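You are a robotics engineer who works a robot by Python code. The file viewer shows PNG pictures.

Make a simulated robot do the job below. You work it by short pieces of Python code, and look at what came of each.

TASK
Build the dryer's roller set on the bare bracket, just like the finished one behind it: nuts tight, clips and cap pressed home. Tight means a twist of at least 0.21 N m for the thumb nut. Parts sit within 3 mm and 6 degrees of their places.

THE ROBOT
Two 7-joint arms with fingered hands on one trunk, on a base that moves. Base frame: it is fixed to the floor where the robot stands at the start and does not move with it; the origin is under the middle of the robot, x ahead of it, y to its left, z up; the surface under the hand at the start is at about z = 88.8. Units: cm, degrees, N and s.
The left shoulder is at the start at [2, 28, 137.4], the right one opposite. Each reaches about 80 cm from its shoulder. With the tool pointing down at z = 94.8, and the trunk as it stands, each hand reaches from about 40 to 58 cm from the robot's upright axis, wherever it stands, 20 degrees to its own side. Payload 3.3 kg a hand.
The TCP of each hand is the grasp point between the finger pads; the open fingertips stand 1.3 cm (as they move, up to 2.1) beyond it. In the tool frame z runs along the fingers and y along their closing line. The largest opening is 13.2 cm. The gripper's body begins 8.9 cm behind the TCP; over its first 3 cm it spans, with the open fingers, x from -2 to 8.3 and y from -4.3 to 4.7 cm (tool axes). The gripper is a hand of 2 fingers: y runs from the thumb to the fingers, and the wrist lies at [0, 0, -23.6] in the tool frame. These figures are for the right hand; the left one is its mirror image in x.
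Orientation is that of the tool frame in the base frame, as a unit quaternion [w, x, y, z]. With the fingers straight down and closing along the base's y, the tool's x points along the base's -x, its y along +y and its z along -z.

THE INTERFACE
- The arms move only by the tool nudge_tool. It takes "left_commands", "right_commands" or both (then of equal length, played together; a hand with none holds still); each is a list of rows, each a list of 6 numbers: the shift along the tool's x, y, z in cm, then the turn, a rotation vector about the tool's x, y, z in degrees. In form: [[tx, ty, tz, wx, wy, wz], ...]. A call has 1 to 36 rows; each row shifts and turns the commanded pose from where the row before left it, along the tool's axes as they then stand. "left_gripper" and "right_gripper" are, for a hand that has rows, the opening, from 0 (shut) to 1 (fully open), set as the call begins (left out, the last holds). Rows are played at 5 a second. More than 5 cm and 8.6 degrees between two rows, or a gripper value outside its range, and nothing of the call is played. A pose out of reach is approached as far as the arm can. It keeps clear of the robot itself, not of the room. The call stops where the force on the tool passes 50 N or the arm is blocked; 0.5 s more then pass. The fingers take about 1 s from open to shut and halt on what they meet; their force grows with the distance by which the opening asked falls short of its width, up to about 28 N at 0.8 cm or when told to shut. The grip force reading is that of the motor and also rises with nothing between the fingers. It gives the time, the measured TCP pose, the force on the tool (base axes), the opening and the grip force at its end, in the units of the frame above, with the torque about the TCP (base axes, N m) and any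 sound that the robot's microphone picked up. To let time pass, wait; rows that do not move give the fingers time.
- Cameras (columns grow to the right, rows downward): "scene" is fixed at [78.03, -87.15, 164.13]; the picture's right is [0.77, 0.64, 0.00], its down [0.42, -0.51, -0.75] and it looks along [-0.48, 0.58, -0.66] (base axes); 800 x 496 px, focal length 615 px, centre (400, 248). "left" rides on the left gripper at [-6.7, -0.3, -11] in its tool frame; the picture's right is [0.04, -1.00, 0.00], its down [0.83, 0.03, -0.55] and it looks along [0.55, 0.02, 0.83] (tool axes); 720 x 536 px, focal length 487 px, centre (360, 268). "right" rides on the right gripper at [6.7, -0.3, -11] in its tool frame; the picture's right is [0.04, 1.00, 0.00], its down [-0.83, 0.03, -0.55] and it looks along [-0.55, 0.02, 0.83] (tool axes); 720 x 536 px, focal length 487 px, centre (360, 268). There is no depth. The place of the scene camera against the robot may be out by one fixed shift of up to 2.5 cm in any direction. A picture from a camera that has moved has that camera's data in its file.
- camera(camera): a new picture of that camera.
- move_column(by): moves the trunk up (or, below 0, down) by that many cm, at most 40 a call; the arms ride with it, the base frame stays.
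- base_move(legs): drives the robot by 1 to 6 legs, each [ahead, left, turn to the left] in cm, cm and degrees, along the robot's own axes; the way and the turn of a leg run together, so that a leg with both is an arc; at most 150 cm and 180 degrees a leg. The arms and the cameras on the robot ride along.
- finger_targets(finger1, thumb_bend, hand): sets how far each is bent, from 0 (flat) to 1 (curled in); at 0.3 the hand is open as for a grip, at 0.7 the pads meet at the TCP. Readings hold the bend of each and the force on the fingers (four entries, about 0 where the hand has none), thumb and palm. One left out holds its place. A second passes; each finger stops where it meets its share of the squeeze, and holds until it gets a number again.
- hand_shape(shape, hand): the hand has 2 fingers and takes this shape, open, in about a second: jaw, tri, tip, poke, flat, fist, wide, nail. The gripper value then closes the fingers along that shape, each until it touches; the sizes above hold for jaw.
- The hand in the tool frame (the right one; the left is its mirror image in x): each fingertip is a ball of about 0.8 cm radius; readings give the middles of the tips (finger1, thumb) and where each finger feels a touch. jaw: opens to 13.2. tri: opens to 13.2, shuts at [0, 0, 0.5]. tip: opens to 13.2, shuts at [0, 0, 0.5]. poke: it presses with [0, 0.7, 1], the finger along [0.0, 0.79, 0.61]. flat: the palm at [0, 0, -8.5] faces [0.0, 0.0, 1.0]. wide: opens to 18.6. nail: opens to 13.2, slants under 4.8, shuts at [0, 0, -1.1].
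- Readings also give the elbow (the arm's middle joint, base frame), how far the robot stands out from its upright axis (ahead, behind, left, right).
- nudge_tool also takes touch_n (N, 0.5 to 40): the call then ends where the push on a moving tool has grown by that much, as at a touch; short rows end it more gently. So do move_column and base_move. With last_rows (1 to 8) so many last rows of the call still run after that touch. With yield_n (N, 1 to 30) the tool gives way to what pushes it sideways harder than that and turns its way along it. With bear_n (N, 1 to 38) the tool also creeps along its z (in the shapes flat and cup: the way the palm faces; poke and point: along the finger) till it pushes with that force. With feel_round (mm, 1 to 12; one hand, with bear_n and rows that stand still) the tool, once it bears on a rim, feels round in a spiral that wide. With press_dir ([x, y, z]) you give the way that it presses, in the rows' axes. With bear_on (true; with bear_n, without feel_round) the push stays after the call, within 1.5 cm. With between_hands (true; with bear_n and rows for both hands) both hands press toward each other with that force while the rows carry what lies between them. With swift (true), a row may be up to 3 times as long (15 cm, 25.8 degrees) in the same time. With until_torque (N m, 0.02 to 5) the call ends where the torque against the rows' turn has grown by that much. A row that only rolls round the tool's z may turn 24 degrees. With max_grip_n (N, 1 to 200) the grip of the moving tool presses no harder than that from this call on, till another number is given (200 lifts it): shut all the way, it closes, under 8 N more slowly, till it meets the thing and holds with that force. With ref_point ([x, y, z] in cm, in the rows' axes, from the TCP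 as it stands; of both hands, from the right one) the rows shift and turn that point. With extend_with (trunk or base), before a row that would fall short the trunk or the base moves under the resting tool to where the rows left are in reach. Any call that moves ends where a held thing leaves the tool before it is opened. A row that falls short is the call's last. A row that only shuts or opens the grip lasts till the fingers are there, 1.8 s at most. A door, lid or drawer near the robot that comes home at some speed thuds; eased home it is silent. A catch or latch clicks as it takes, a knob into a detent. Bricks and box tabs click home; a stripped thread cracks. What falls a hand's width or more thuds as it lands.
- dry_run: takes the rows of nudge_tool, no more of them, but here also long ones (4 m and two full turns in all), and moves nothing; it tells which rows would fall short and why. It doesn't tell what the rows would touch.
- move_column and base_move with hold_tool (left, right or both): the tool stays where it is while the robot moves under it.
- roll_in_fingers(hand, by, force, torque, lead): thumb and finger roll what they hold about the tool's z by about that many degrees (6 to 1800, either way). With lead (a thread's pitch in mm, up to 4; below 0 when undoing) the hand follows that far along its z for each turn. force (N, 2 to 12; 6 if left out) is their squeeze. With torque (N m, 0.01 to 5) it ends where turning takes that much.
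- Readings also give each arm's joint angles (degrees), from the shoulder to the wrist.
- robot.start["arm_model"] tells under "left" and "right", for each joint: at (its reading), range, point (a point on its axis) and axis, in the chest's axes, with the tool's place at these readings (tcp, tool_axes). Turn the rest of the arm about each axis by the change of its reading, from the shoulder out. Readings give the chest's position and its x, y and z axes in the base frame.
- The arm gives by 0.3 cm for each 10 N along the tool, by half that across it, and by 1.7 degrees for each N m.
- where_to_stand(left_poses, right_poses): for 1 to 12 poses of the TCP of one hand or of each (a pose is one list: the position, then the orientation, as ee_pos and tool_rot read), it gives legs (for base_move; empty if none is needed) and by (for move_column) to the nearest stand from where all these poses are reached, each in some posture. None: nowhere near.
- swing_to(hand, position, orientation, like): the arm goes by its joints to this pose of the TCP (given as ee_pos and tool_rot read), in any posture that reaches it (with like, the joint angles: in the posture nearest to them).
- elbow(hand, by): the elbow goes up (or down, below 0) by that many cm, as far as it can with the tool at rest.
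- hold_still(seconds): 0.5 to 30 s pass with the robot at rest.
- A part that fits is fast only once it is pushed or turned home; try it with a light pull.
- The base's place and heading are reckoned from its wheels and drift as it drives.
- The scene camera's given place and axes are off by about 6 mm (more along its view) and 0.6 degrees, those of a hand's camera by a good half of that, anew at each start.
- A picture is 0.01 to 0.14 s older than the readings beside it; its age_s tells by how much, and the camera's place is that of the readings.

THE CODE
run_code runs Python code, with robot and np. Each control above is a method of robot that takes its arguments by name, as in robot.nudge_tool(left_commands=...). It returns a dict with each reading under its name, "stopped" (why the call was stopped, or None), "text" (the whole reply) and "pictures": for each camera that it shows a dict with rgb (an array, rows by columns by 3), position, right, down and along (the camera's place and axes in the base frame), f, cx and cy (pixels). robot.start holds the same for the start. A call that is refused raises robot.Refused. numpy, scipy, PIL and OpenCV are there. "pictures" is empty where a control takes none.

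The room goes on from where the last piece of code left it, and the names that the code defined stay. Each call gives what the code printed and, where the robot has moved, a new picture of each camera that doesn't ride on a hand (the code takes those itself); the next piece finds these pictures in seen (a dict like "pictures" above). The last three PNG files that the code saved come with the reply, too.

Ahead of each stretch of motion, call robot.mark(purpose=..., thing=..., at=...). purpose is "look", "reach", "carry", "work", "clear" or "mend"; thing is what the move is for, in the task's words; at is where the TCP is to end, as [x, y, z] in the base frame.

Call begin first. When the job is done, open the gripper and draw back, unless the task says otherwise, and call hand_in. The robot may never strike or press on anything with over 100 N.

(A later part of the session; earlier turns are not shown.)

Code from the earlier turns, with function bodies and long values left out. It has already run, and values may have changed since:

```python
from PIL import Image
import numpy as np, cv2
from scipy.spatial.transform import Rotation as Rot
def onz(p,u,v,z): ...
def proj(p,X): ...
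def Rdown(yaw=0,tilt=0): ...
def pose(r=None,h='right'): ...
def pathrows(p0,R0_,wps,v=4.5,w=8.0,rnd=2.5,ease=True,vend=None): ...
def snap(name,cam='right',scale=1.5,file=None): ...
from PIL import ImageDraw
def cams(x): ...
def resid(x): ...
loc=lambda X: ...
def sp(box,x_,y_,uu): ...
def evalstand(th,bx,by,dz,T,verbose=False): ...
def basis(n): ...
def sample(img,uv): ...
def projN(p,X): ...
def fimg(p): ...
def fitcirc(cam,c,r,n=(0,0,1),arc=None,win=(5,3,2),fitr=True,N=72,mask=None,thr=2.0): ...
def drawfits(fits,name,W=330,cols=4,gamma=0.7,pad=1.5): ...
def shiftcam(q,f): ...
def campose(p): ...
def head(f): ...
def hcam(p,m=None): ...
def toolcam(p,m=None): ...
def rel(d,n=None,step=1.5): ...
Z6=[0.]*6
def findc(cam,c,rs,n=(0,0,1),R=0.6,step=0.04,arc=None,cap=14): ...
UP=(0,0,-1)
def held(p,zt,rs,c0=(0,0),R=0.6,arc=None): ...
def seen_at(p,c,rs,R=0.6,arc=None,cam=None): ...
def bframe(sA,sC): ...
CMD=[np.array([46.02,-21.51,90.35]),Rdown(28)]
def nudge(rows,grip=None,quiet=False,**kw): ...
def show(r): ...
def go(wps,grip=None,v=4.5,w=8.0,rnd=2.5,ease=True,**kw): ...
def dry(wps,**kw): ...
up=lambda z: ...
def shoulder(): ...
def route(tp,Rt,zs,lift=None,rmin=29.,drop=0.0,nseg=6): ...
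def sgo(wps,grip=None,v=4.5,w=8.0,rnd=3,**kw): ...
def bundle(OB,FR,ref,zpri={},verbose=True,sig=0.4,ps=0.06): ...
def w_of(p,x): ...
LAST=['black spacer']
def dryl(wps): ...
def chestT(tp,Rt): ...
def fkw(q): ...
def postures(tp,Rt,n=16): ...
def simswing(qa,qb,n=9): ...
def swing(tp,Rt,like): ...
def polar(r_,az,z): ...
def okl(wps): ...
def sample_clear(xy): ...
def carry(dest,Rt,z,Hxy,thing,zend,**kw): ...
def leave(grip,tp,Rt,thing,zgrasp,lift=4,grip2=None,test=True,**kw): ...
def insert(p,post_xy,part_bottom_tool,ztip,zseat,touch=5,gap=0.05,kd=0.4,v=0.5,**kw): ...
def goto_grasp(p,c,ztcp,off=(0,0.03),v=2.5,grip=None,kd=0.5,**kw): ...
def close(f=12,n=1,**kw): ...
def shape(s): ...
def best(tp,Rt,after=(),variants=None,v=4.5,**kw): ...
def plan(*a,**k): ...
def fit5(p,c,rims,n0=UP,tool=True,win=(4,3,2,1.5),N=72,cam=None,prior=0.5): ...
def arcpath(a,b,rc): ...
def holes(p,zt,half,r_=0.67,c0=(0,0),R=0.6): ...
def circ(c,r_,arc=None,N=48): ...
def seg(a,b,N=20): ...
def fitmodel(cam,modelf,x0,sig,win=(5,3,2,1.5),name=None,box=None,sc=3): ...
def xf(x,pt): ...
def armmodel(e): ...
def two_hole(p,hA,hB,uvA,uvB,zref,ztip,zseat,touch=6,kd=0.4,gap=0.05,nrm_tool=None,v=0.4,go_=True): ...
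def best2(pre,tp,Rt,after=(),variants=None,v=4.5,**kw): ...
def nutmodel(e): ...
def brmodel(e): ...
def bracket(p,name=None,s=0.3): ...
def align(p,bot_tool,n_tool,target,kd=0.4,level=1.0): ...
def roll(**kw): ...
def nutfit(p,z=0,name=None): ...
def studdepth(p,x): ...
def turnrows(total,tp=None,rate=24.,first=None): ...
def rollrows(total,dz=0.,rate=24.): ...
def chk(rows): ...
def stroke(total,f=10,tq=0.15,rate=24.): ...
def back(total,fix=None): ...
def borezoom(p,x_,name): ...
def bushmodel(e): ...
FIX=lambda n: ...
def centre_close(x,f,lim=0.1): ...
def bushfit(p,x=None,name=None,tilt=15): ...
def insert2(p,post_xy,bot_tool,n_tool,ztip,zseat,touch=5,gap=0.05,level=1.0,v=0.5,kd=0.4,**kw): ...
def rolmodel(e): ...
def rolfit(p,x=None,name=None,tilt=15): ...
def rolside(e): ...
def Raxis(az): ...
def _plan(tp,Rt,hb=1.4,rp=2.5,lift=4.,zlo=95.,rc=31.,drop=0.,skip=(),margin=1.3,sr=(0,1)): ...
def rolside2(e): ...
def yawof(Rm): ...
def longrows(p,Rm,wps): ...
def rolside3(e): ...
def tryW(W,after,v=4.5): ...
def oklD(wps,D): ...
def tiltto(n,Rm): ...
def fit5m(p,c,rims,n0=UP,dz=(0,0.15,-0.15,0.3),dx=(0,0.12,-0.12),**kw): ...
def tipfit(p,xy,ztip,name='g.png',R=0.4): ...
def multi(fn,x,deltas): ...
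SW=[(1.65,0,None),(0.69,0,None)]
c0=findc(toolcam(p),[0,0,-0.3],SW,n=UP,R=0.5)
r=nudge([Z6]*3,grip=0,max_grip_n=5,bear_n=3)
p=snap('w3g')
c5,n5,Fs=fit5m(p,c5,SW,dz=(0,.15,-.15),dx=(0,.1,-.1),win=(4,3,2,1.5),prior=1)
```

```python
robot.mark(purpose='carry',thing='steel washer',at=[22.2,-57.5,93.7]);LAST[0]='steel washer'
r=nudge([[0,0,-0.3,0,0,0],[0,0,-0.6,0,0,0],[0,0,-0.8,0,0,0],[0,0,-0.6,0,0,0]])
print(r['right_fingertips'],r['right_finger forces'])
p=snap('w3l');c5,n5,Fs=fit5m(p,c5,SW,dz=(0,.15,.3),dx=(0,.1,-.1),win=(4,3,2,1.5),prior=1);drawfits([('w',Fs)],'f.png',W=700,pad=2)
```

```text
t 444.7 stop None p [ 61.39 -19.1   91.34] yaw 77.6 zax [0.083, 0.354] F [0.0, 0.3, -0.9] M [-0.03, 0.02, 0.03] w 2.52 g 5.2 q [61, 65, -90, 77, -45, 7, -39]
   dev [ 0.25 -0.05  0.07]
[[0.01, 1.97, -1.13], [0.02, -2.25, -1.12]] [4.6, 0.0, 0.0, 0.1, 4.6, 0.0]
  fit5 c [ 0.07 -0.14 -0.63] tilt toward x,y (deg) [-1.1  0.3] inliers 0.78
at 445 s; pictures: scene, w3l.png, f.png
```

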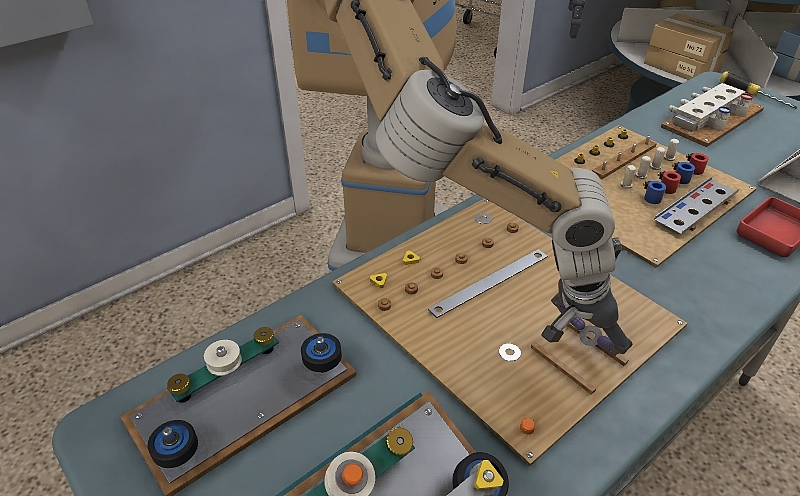

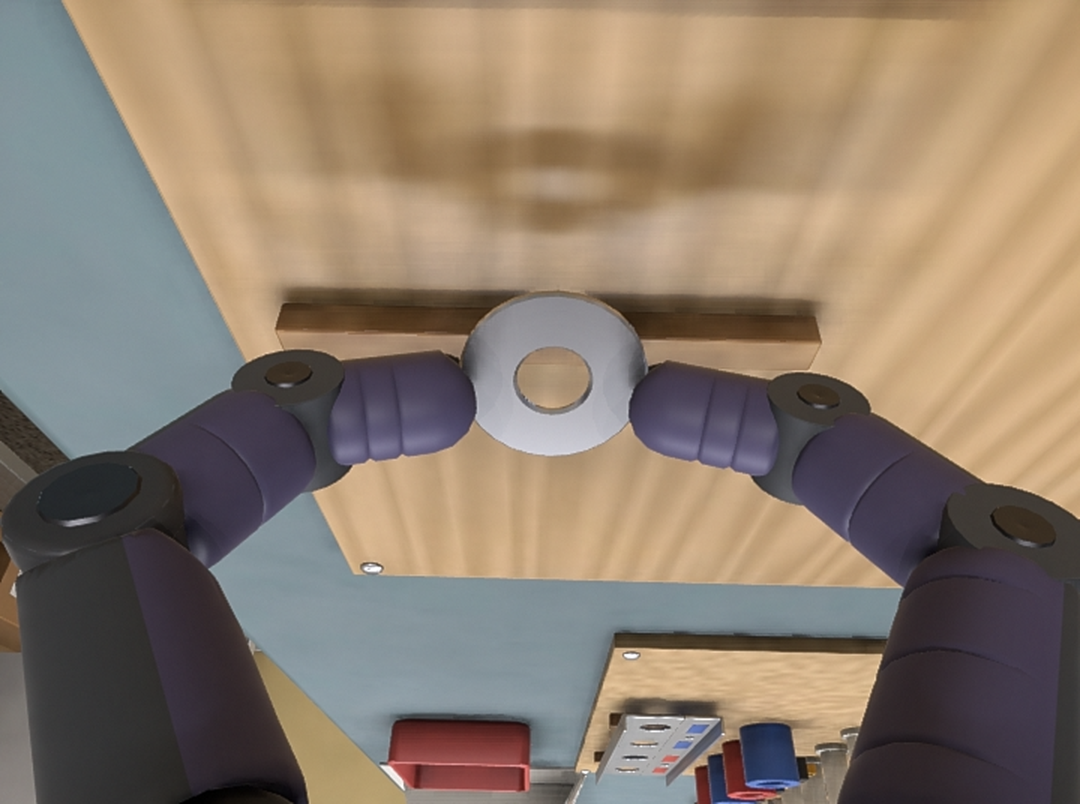

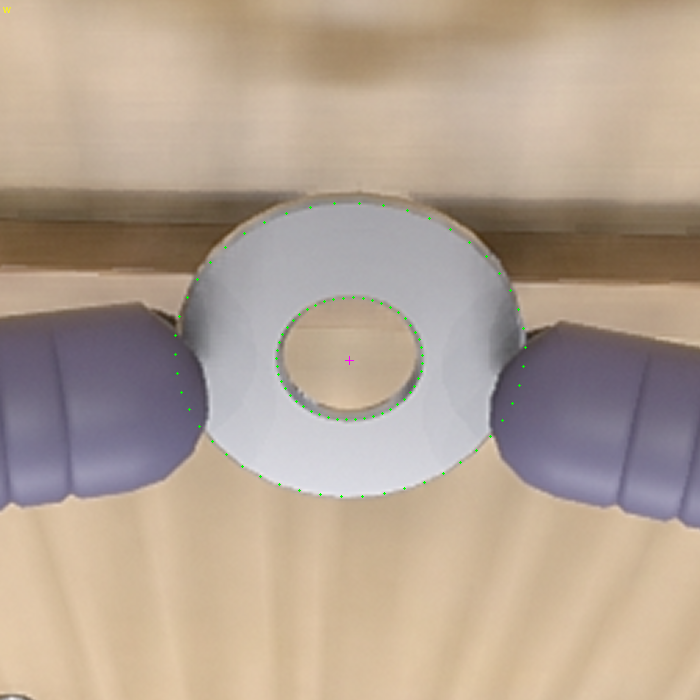

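```python
c5=np.array([0.0,-0.14,-0.5]);PR=np.array([28.3,-70.6])
for yw in (45,30,60):
    Rt=Rdown(yw);tp=np.r_[PR,0]-Rt@np.r_[c5[:2],0];tp[2]=97.3
    W=[([53,-27,94],tiltto([-.03,-.15,1],Rdown(72))),([42,-42,97.3],Rdown(60)),([37,-57,97.5],Rdown(50)),(tp,Rt)]
    t=okl(W+[(np.r_[tp[:2],93.7],None),(np.r_[tp[:2],97],None),([37,-57,97.5],None),([42,-42,96],None),([52.7,-27.7,88.5],None)]);print(yw,t)
    if t=='ok':break
assert t=='ok'
robot.mark(purpose='carry',thing='steel washer',at=[float(tp[0]),float(tp[1]),93.9])
r=sgo(W,v=3.8);assert r['stopped'] is None
p=snap('pR10');c5,n5,Fs=fit5m(p,c5,SW,dz=(0,.15,-.15),dx=(0,.1,-.1),win=(4,3,2,1.5),prior=0.3);drawfits([('w',Fs)],'f.png',W=700,pad=2);B=bracket(p,'g.png');print(B['postR'],'washer',w_of(p,c5-0.2*n5),r['right_fingertips'])
```

```text
45 ok
t 448.8 stop None p [ 28.6  -70.63  97.04] yaw 45.3 zax [0.002, 0.001] F [0.9, 0.4, -0.3] M [0.02, -0.03, 0.01] w 2.51 g 5.0 q [69, 115, -142, 58, -24, 39, -53]
   dev [ 0.4  -0.13 -0.26]
  fit5 c [ 0.16 -0.21 -0.72] tilt toward x,y (deg) [-0.7 -1.9] inliers 0.77
  model [ 22.13 -57.71  89.71   0.    -0.   -11.19  -1.93  10.99  13.9   -0.96  12.98   9.93] inliers 0.36
[ 28.35 -70.68  89.71] washer [ 28.63 -70.9   97.55] [[0.0, 1.91, -1.06], [0.02, -2.25, -1.12]]
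at 449 s; pictures: scene, pR10.png, f.png, g.png
```

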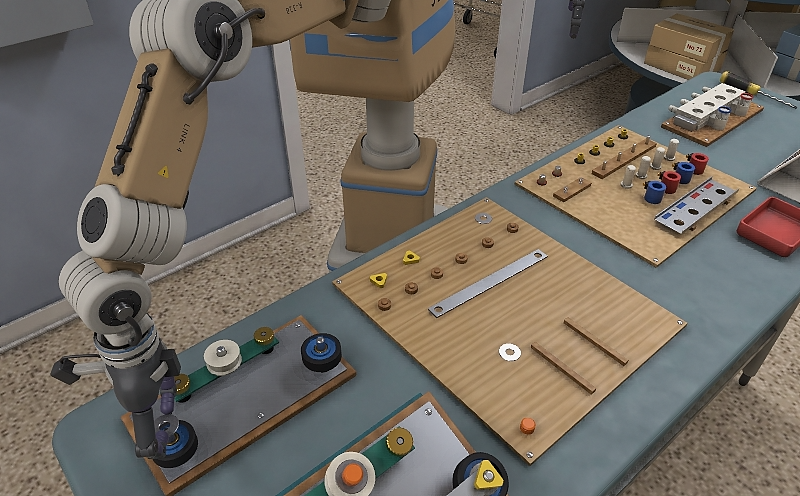

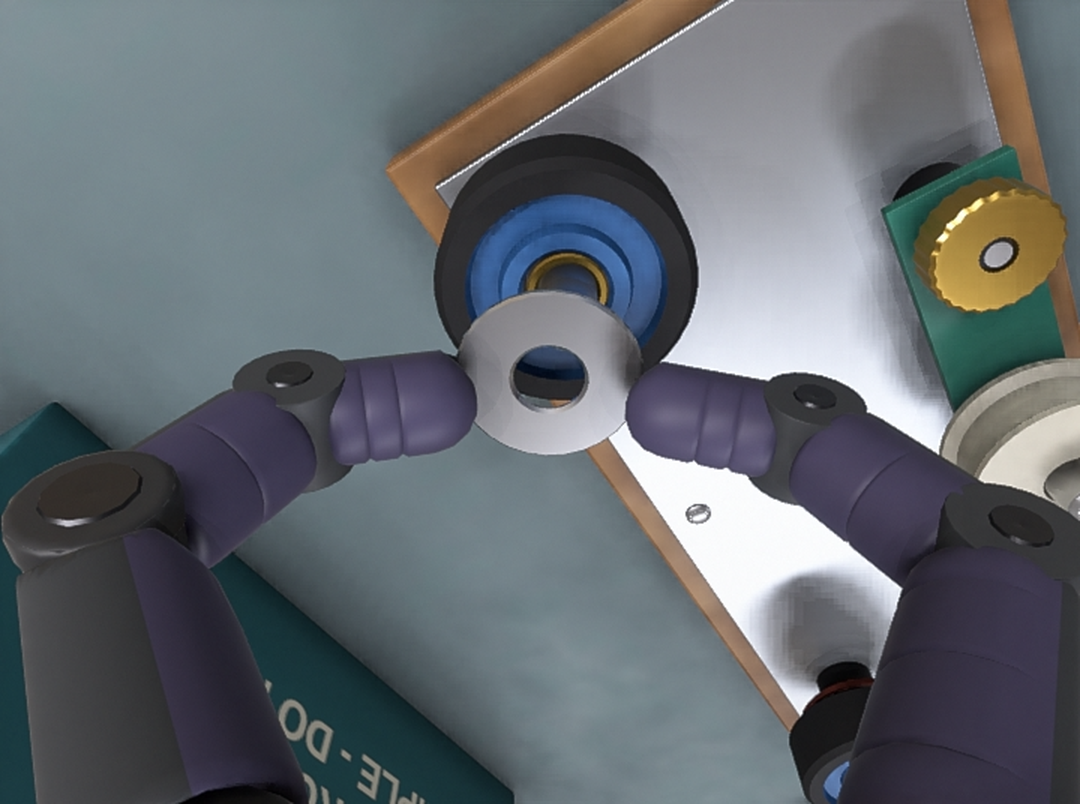

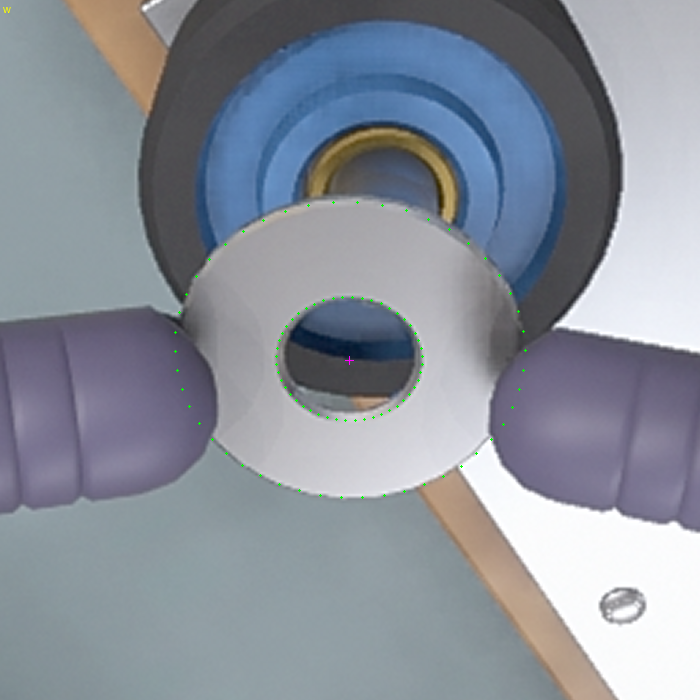

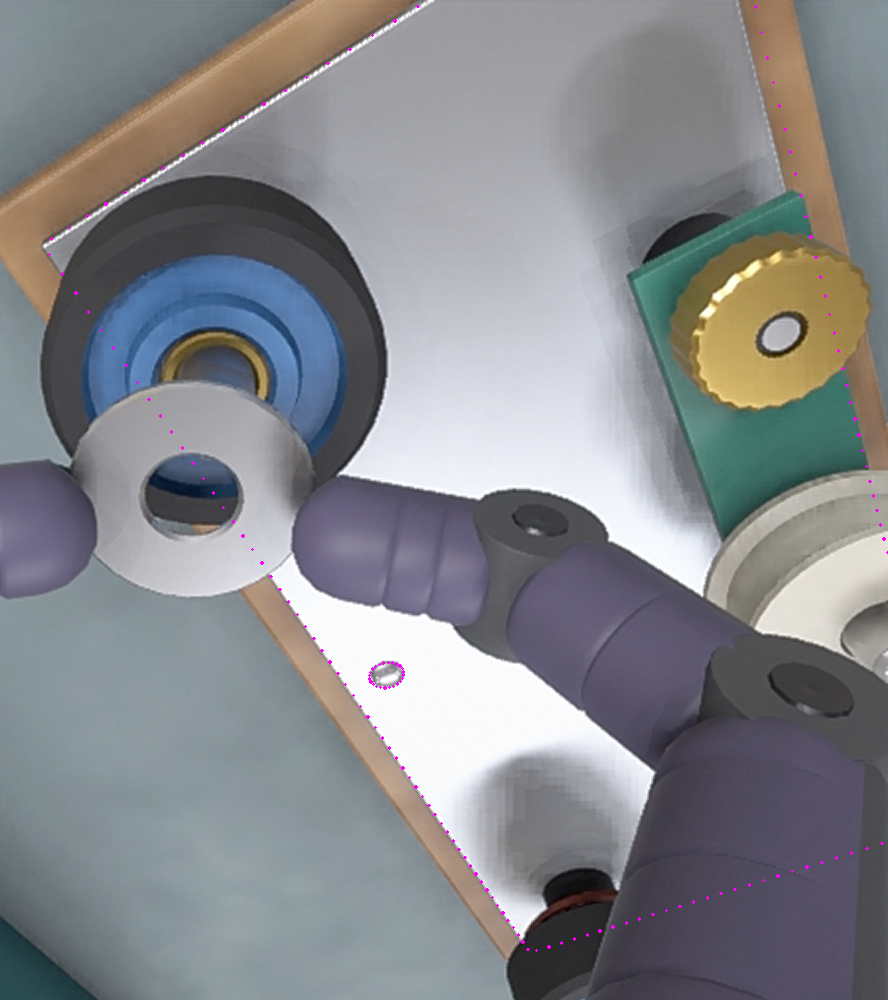

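```python
def rolmodel2(e):
    return [circ([0,0,-0.15],2.86,(0,70),96),circ([0,0,-2.17],2.19,(0,100),96),circ([0,0,-2.13],1.4,(0,90)),circ([0,0,-2.27],0.86,(0,85)),circ([0,0,-2.27],0.71,(0,85))]
def rolat(p,xy,name=None,zb=91.8):
    hcam(p);c=p['Rt'].T@(np.r_[xy[:2],zb]-p['tcp'][0]);rv=np.degrees(Rot.align_vectors([p['Rt'].T@[0,0,-1]],[[0,0,1]])[0].as_rotvec())
    f=lambda x,name=None:fitmodel(toolcam(p),rolmodel2,x,[1,1,.15,.3,.3,.01],win=(5,3,2,1.5),name=name)
    x=multi(f,[*c,*rv],[(a,b) for a in(0,.15,-.15) for b in(0,.15,-.15)])
    if name: f(x,name)
    w_=w_of(p,xf(x,[0,0,-2.27]));print('  sleeve top',w_);return w_
sw=rolat(p,[28.3,-70.6],'f.png')
def onray(p,c,z): tc=toolcam(p);o=tc['position'];return o+(np.array(c)-o)*(z-o[2])/(c[2]-o[2])
cW=onray(p,c5,-0.42);print(cW,w_of(p,cW+[0,0,0.2]))
```

```text
model [ 0.04  0.18  5.23  0.11  0.23 -0.  ] inliers 0.81
  model [ 0.04  0.18  5.23  0.17  0.29 -0.  ] inliers 0.81
  sleeve top [ 28.46 -70.51  94.08]
[-0.02 -0.2  -0.42] [ 28.76 -70.76  97.26]
at 449 s; pictures: f.png
```

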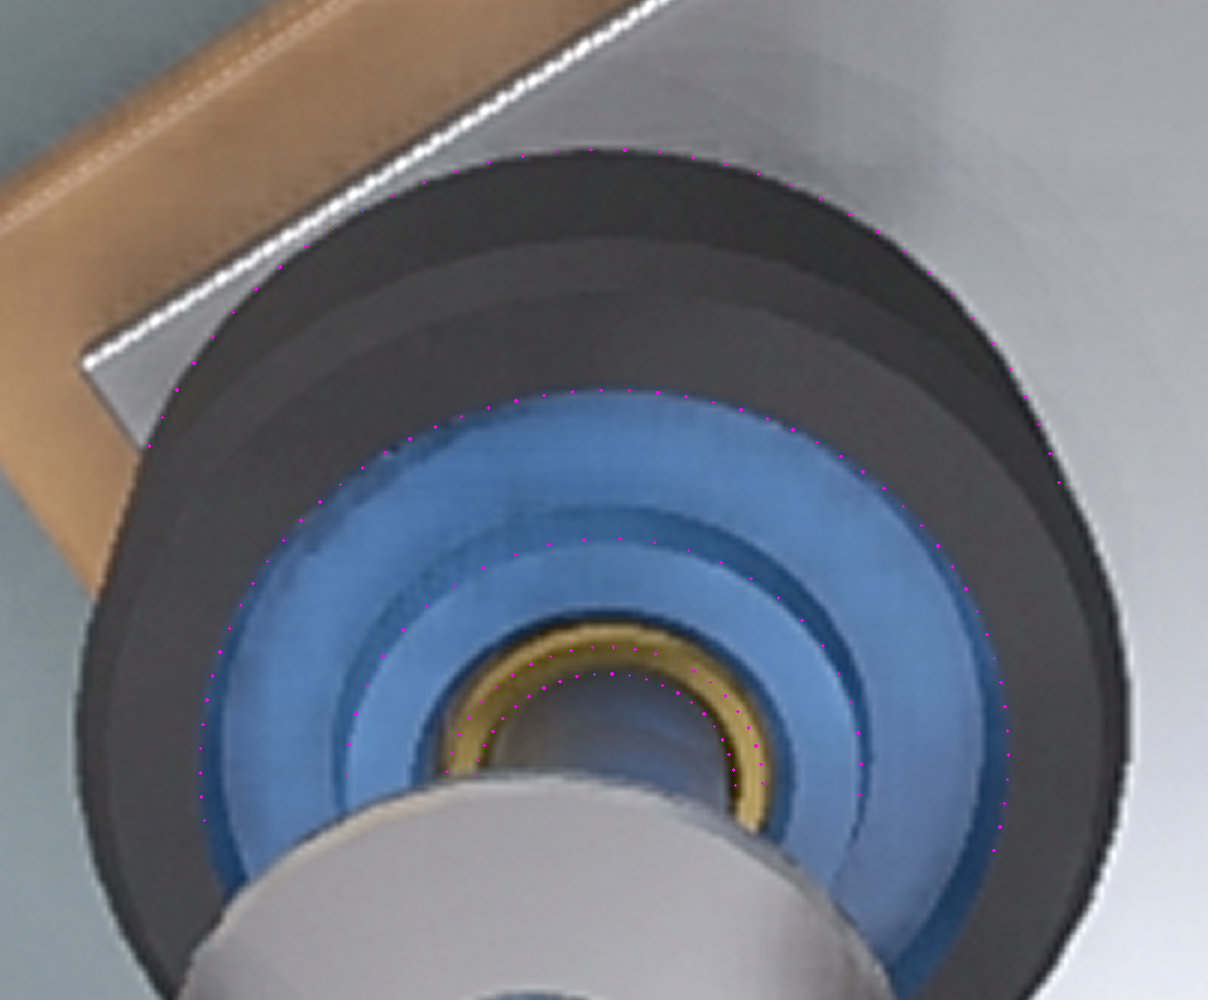

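```python
a,Rn=align(p,cW+[0,0,0.2],UP,[28.43,-70.55,96.15],level=0)
r=go([(a,None)],v=0.5)
p=snap('pR11',scale=0);c5,n5,Fs=fit5m(p,cW,SW,dz=(0,-.15),dx=(0,.1,-.1),win=(4,3,2,1.5),prior=0.2);cW=onray(p,c5,-0.42);print(cW,'washer',w_of(p,cW+[0,0,0.2]))
def holeview(p,cw,ztip,name='g.png',half=32,rt=0.39):
    tc=toolcam(p);uv=proj(tc,cw);sc=800/2/half
    im=Image.fromarray(p['rgb']).transform((800,800),Image.EXTENT,(uv[0]-half,uv[1]-half,uv[0]+half,uv[1]+half),Image.BICUBIC);d=ImageDraw.Draw(im)
    w_=w_of(p,cw);cam=hcam(p);th=np.linspace(0,2*np.pi,37)
    for rr,dz in((rt,0),(0.6,-0.22)):
        for pt in (projN(cam,np.r_[w_[:2],ztip+dz]+rr*np.stack([np.cos(th),np.sin(th),0*th],1))-(uv-half))*sc: d.ellipse([pt[0]-2,pt[1]-2,pt[0]+2,pt[1]+2],fill=(0,255,0))
    pt=(projN(cam,np.r_[w_[:2],ztip])-(uv-half))*sc;d.line([pt[0]-8,pt[1],pt[0]+8,pt[1]],fill=(255,0,255));d.line([pt[0],pt[1]-8,pt[0],pt[1]+8],fill=(255,0,255));print('expected tip at',pt)
    im.save(name);return lambda u,v: onz(cam,*(np.array([u,v])/sc+uv-half),ztip)
hv=holeview(p,cW,95.78)
```

```text
align shift [-0.33  0.21 -1.11] turn [-0.  0.  0.]
t 449.8 stop None p [ 28.37 -70.38  95.99] yaw 45.4 zax [0.001, 0.003] F [-0.4, -0.1, 0.3] M [0.02, -0.04, 0.0] w 2.51 g 5.2 q [72, 115, -146, 57, -23, 38, -53]
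   dev [ 0.28 -0.02 -0.06]
  fit5 c [ 0.15 -0.22 -0.73] tilt toward x,y (deg) [-2.1 -2.7] inliers 0.85
[-0.04 -0.21 -0.42] washer [ 28.55 -70.5   96.21]
expected tip at [398.44 248.56]
at 450 s; pictures: scene, g.png
```

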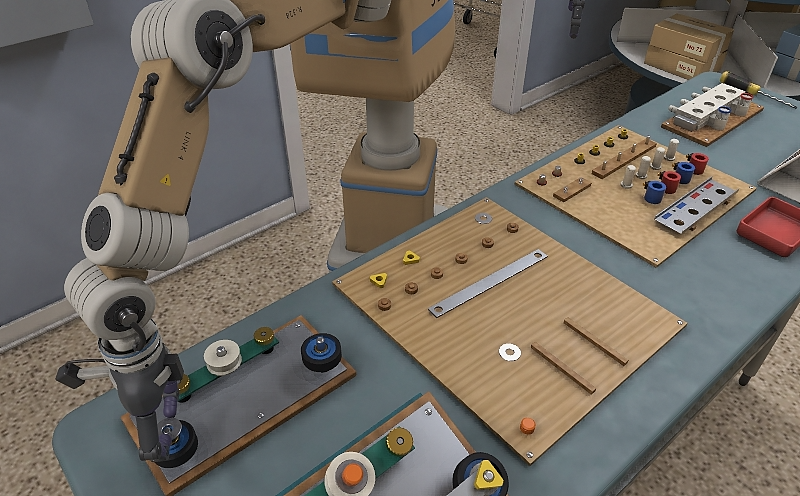

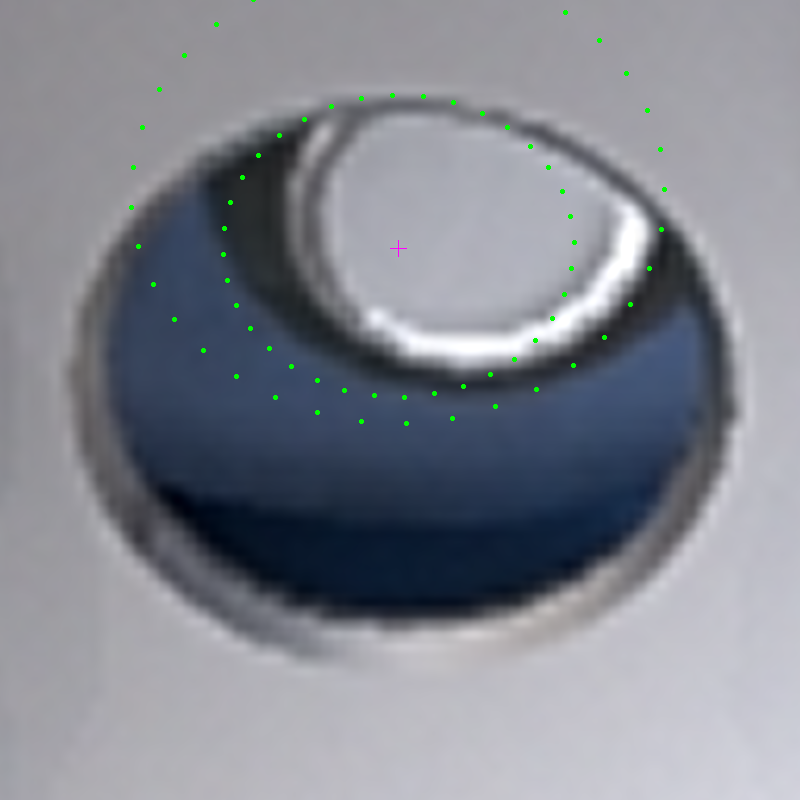

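```python
tw=hv(470,218);b=w_of(p,cW+[0,0,0.2]);d=np.r_[tw[:2]-b[:2],0];print(tw,d)
a=CMD[0]+d*1.0
W=[(a-[0,0,0.15],None),(a-[0,0,b[2]-94.33],None)]
r=nudge(pathrows(CMD[0],CMD[1],W,v=0.25,rnd=0.05,ease=False),touch_n=2.5)
p=snap('pR12');print(w_of(p,cW+[0,0,0.2]),r['right_fingertips'])
```

```text
[ 28.38 -70.45  95.78] [-0.17  0.05  0.  ]
t 451.5 stop stopped in row 6 (right hand): the force on the tool changed by as much as was asked; the commanded pose now lies on the row's line, as far along as the tool got p [ 28.15 -70.51  95.04] yaw 45.3 zax [-0.003, 0.001] F [-2.8, -0.5, -0.6] M [0.01, -0.01, -0.03] w 2.51 g 5.2 q [86, 116, -147, 51, -37, 35, -66]
   >> stopped in row 6 (right hand): the force on the tool changed by as much as was asked; the commanded pose now lies on the row's line, as far along as the tool got
   dev [ 0.16 -0.19  0.89]
[ 28.33 -70.63  95.26] [[-0.03, 2.01, -1.05], [0.02, -2.25, -1.12]]
at 451 s; pictures: scene, pR12.png
```

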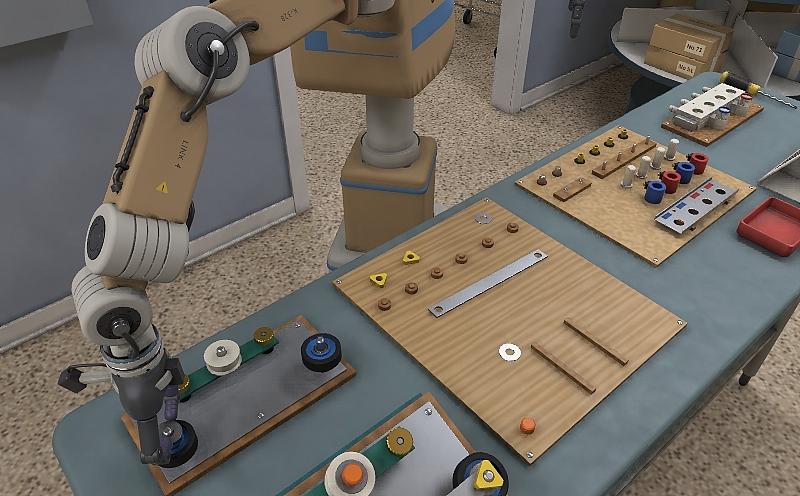

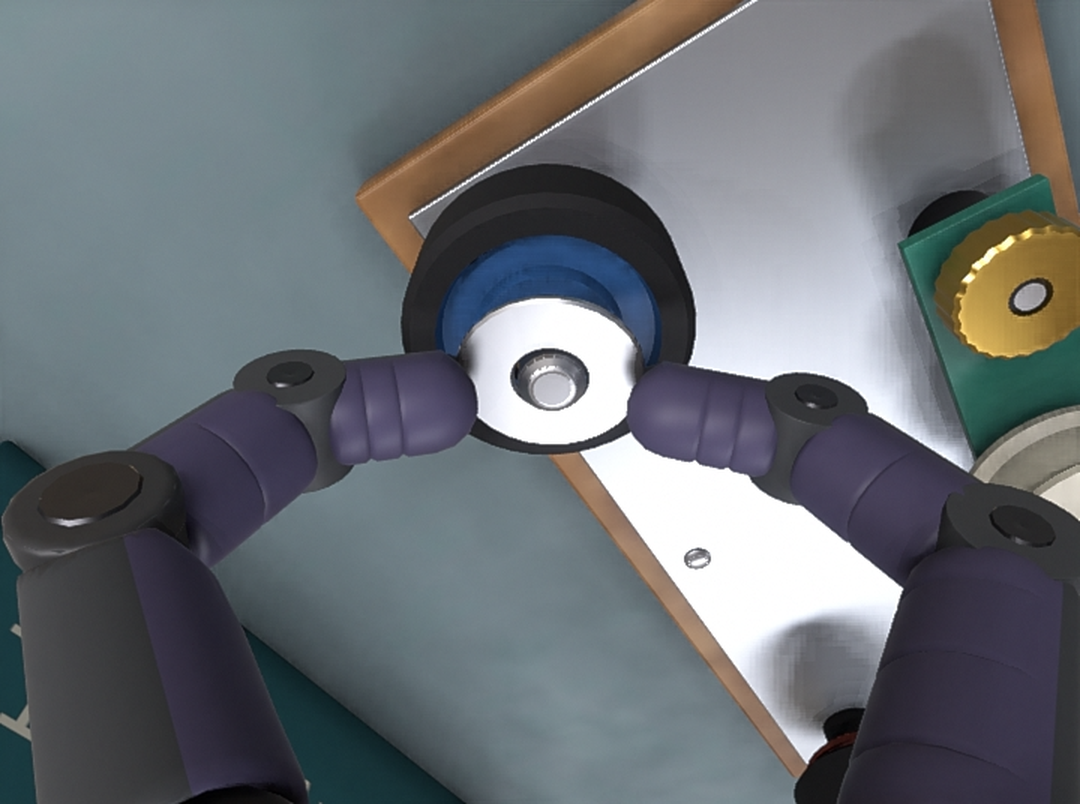

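```python
a=CMD[0]+[-0.07,0.0,0]
W=[(a-[0,0,0.15],None),(a-[0,0,0.85],None)]
rows=pathrows(CMD[0],CMD[1],W,v=0.25,rnd=0.05,ease=False);print(robot.dry_run(right_commands=rows)['text'][:200])
r=nudge(rows,touch_n=4)
p=snap('pR13');print(w_of(p,cW+[0,0,0.2]),r['right_fingertips'])
```

```text
every row is in reach
right fingertips at the last pose, as now bent (base frame): [[26.7, -69.1, 95.3], [29.7, -72.0, 95.3]]
t 452.8 stop None p [ 28.18 -70.51  94.21] yaw 45.4 zax [0.003, 0.003] F [0.3, 1.0, -0.2] M [-0.01, -0.01, -0.03] w 2.52 g 5.0 q [100, 117, -146, 40, -52, 31, -81]
   dev [0.1  0.   0.02]
[ 28.36 -70.63  94.43] [[-0.03, 2.01, -1.05], [0.02, -2.25, -1.12]]
at 453 s; pictures: scene, pR13.png
```

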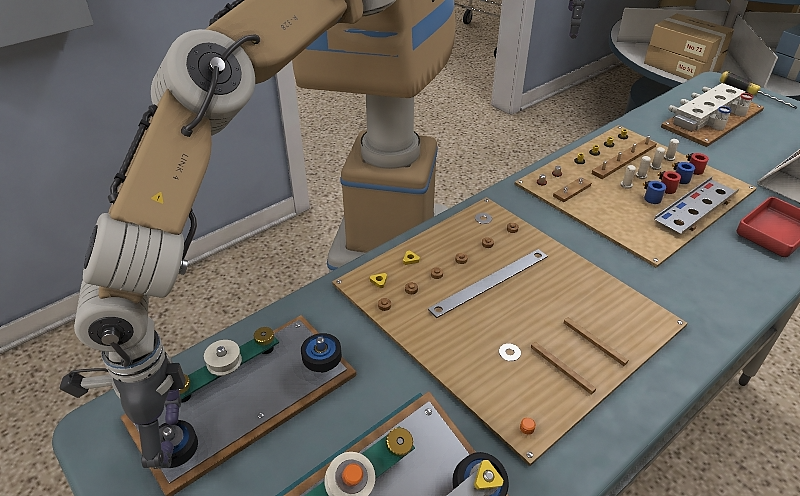

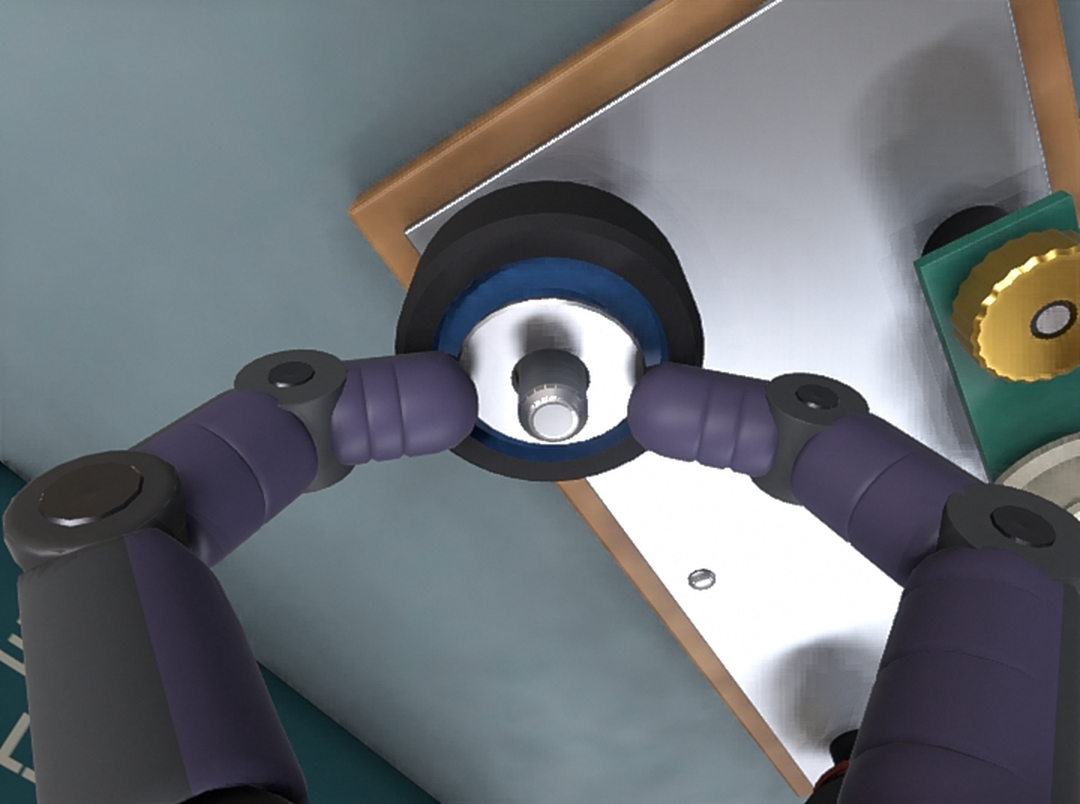

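```python
c=np.array([52.75,-27.7]);Rg=Rdown(60)
W=[(up(97.3),None),([37.5,-57,97.5],Rdown(50)),([43,-42,96.5],Rdown(55)),(np.r_[c,91.3],Rg)]
t=okl(W+[(np.r_[c,88.5],None),(np.r_[c,91],None),([38,-38,97.3],Rdown(65)),([22.2,-57.6,97],Rdown(70)),([22.2,-57.6,93.7],None)]);print(t,shoulder());assert t=='ok'
robot.mark(purpose='clear',thing='steel washer',at=[float(a) for a in up(97.3)])
nudge([Z6],0.31,quiet=True)
p=snap('pR14')
robot.mark(purpose='reach',thing='steel washer',at=[float(c[0]),float(c[1]),88.6]);LAST[0]='steel washer'
r=sgo(W,rnd=2);print(r['right_fingertips'])
p=snap('w2h');F=seen_at(p,[*c,88.95],SW)
for f in F: print(f['c'],f['r'],f['n'])
```

```text
ok [ 19.59 -22.67 137.64]
t 458.3 stop None p [ 52.64 -27.92  91.44] yaw 59.7 zax [-0.002, -0.001] F [0.2, -0.5, -0.1] M [-0.06, 0.01, -0.01] w 3.85 g 0.1 q [89, 69, -128, 99, -51, -6, -4]
   dev [-0.11 -0.22  0.14]
[[0.07, 2.76, -1.13], [0.0, -2.96, -1.06]]
[ 52.6  -27.72  88.95] 1.6464204920708803 1.0
[ 52.6  -27.73  88.95] 0.70311860070381 1.0
at 458 s; pictures: scene, pR14.png, w2h.png
```

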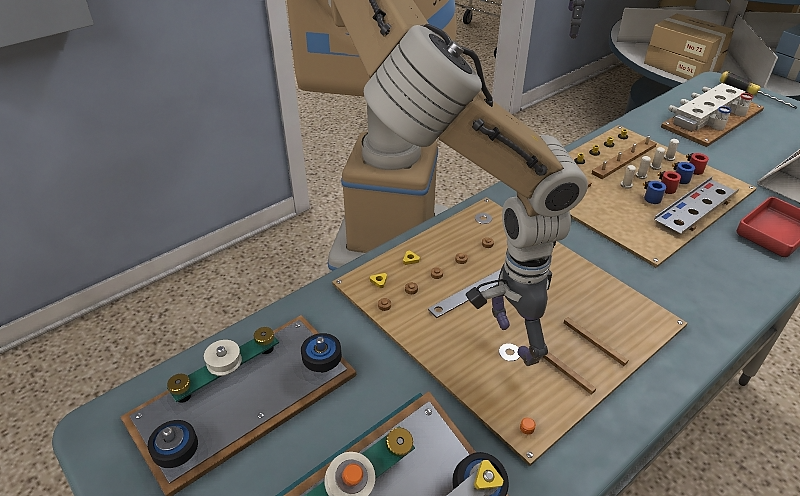

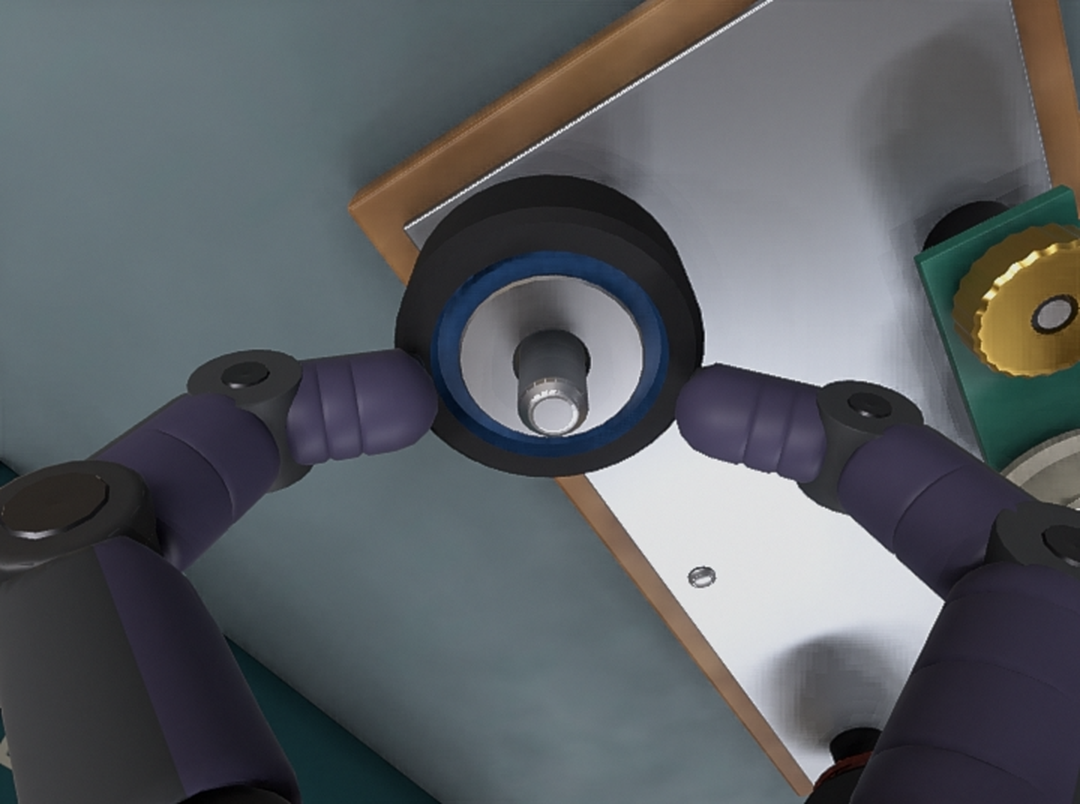

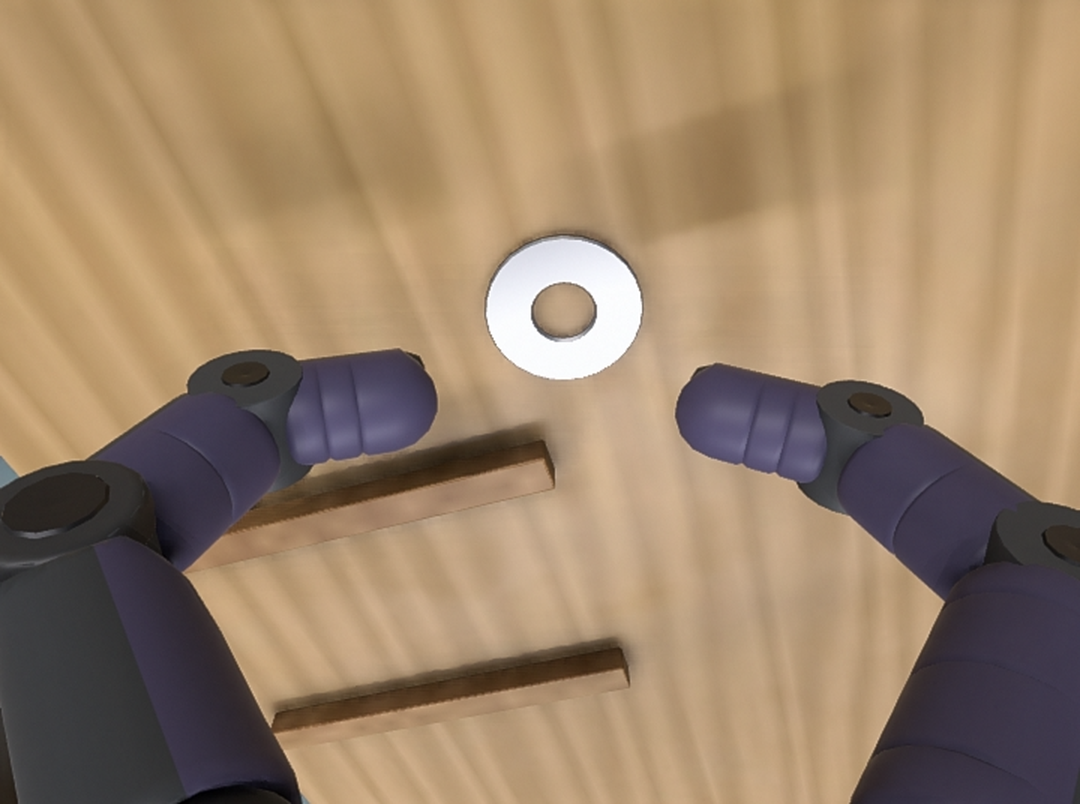

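```python
def nail_down(p,c,name,rims,ztop=-0.2,off=(0,-0.05),zpre=89.3,grip=None):
    r=goto_grasp(p,c,zpre,off=off,v=0.9,grip=grip)
    p=snap('g',scale=0);z0=p['tcp'][0][2]-c[2];c0=findc(toolcam(p),[0,0,z0],rims,n=UP,R=0.5);c5,n5,Fs=fit5m(p,c0,rims,dz=(0,),dx=(0,),win=(3,2,1.5),prior=0.15)
    r=nudge([[float(c5[0]-off[0]),float(c5[1]-off[1]),0.25,0,0,0],[0,0,0.18,0,0,0]]+[[0,0,0.12,0,0,0]]*6,touch_n=2.5)
    print(r['right_fingertips'],r['right_finger forces'])
    p=snap(name);c0=findc(toolcam(p),[0,0,ztop],rims,n=UP,R=0.5);c5,n5,Fs=fit5m(p,c0,rims,dz=(0,),dx=(0,),win=(3,2,1.5),prior=0.3)
    return p,c5
p,c5=nail_down(p,F[0]['c'],'w2e',SW)
```

```text
grasp correction [-0.13  0.14 -2.03]
t 459.5 stop None p [ 52.66 -27.48  89.46] yaw 59.7 zax [-0.001, -0.003] F [0.2, -0.3, 0.1] M [0.0, 0.0, 0.01] w 3.85 g 0.1 q [81, 68, -122, 96, -50, -8, -5]
   dev [0.07 0.14 0.16]
  fit5 c [ 0.12 -0.04  0.49] tilt toward x,y (deg) [0.4 0.3] inliers 1.01
t 461.5 stop stopped in row 7 (right hand): the force on the tool changed by as much as was asked; the commanded pose now lies on the row's line, as far along as the tool got p [ 52.55 -27.65  88.59] yaw 59.7 zax [-0.001, -0.003] F [-0.1, 0.1, 0.3] M [-0.01, 0.03, 0.02] w 3.87 g 0.0 q [79, 68, -122, 95, -48, -8, -6]
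   >> stopped in row 7 (right hand): the force on the tool changed by as much as was asked; the commanded pose now lies on the row's line, as far along as the tool got
   dev [0.01 0.03 0.4 ]
[[0.07, 2.76, -1.13], [0.0, -2.96, -1.06]] [0.0, 0.1, 0.0, 0.1, 0.0, 0.0]
  fit5 c [-0.06 -0.04 -0.41] tilt toward x,y (deg) [0.5 0.2] inliers 0.95
at 461 s; pictures: scene, w2e.png
```

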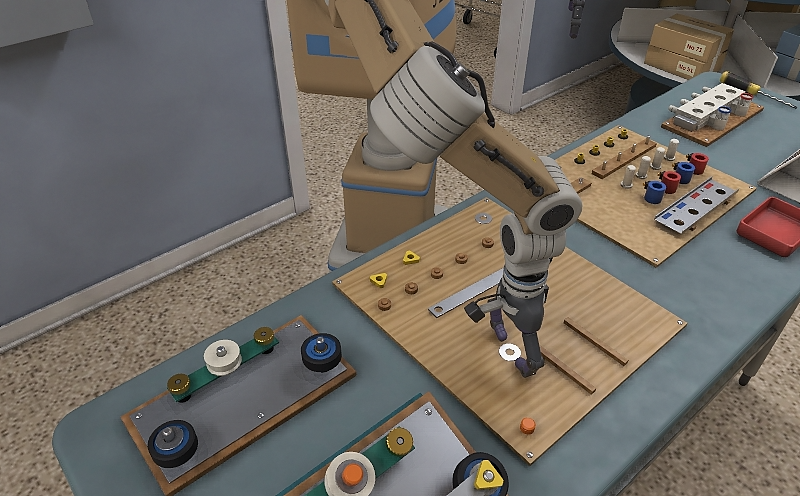

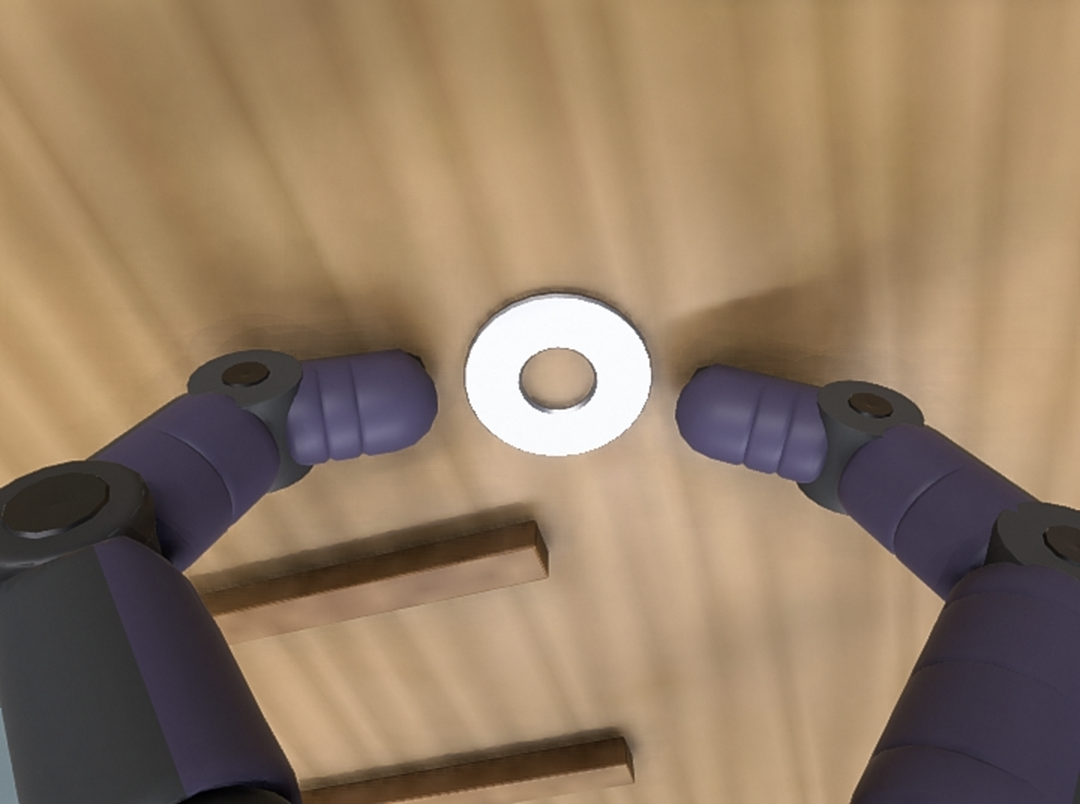

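```python
def nail_shut(c5,rims,name,f=5,b=3):
    r=nudge([Z6]*2,bear_n=b)
    if r['right_force'][2]<b-1: r=nudge([Z6]*2,bear_n=b)
    r=nudge([Z6]*3,grip=0,max_grip_n=f,bear_n=b);print(r['right_fingertips'],r['right_finger forces'])
    p=snap(name,scale=0);return (p,)+fit5m(p,c5,rims,dz=(0,.15,-.15),dx=(0,.1,-.1),win=(4,3,2,1.5),prior=0.5)
p,c5,n5,Fs=nail_shut(c5,SW,'w2g');FF=[('shut',Fs)]
robot.mark(purpose='carry',thing='steel washer',at=[22.2,-57.5,93.8]);LAST[0]='steel washer'
r=nudge([[0,0,-0.4,0,0,0],[0,0,-0.8,0,0,0],[0,0,-0.6,0,0,0]]);print(r['right_fingertips'],r['right_finger forces'])
p=snap('w2l');c5,n5,Fs=fit5m(p,c5,SW,dz=(0,.15,-.15),dx=(0,.1,-.1),win=(4,3,2,1.5),prior=0.5);drawfits(FF+[('lift',Fs)],'f.png',W=700,pad=1.7)
```

```text
t 462.4 stop None p [ 52.55 -27.64  88.57] yaw 59.7 zax [-0.001, -0.003] F [0.0, -0.3, 5.1] M [0.02, 0.0, 0.01] w 4.02 g 0.1 q [79, 68, -122, 95, -48, -8, -6]
   dev [ 0.    0.01 -0.02]
t 463.5 stop None p [ 52.55 -27.64  88.55] yaw 59.7 zax [-0.001, -0.003] F [-1.0, 0.3, 3.1] M [0.0, -0.03, 0.02] w 2.77 g 5.2 q [79, 68, -122, 95, -48, -8, -6]
   dev [ 0.    0.   -0.02]
[[0.08, 2.0, -1.14], [-0.06, -2.38, -1.23]] [2.8, 0.1, 0.0, 0.1, 4.1, 0.0]
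  fit5 c [-0.2  -0.22 -0.25] tilt toward x,y (deg) [3.  1.8] inliers 0.74
t 464.6 stop None p [ 52.57 -27.46  90.08] yaw 59.7 zax [-0.001, -0.003] F [-0.2, 0.8, -0.8] M [-0.02, -0.03, 0.0] w 2.68 g 4.8 q [82, 69, -121, 98, -52, -8, -5]
   dev [ 0.02  0.18 -0.27]
[[0.08, 2.0, -1.14], [0.02, -2.42, -1.15]] [4.2, 0.0, 0.0, 0.1, 4.0, 0.0]
  fit5 c [-0.05 -0.21 -0.44] tilt toward x,y (deg) [ 0.9 -0.2] inliers 0.90
at 465 s; pictures: scene, w2l.png, f.png
```

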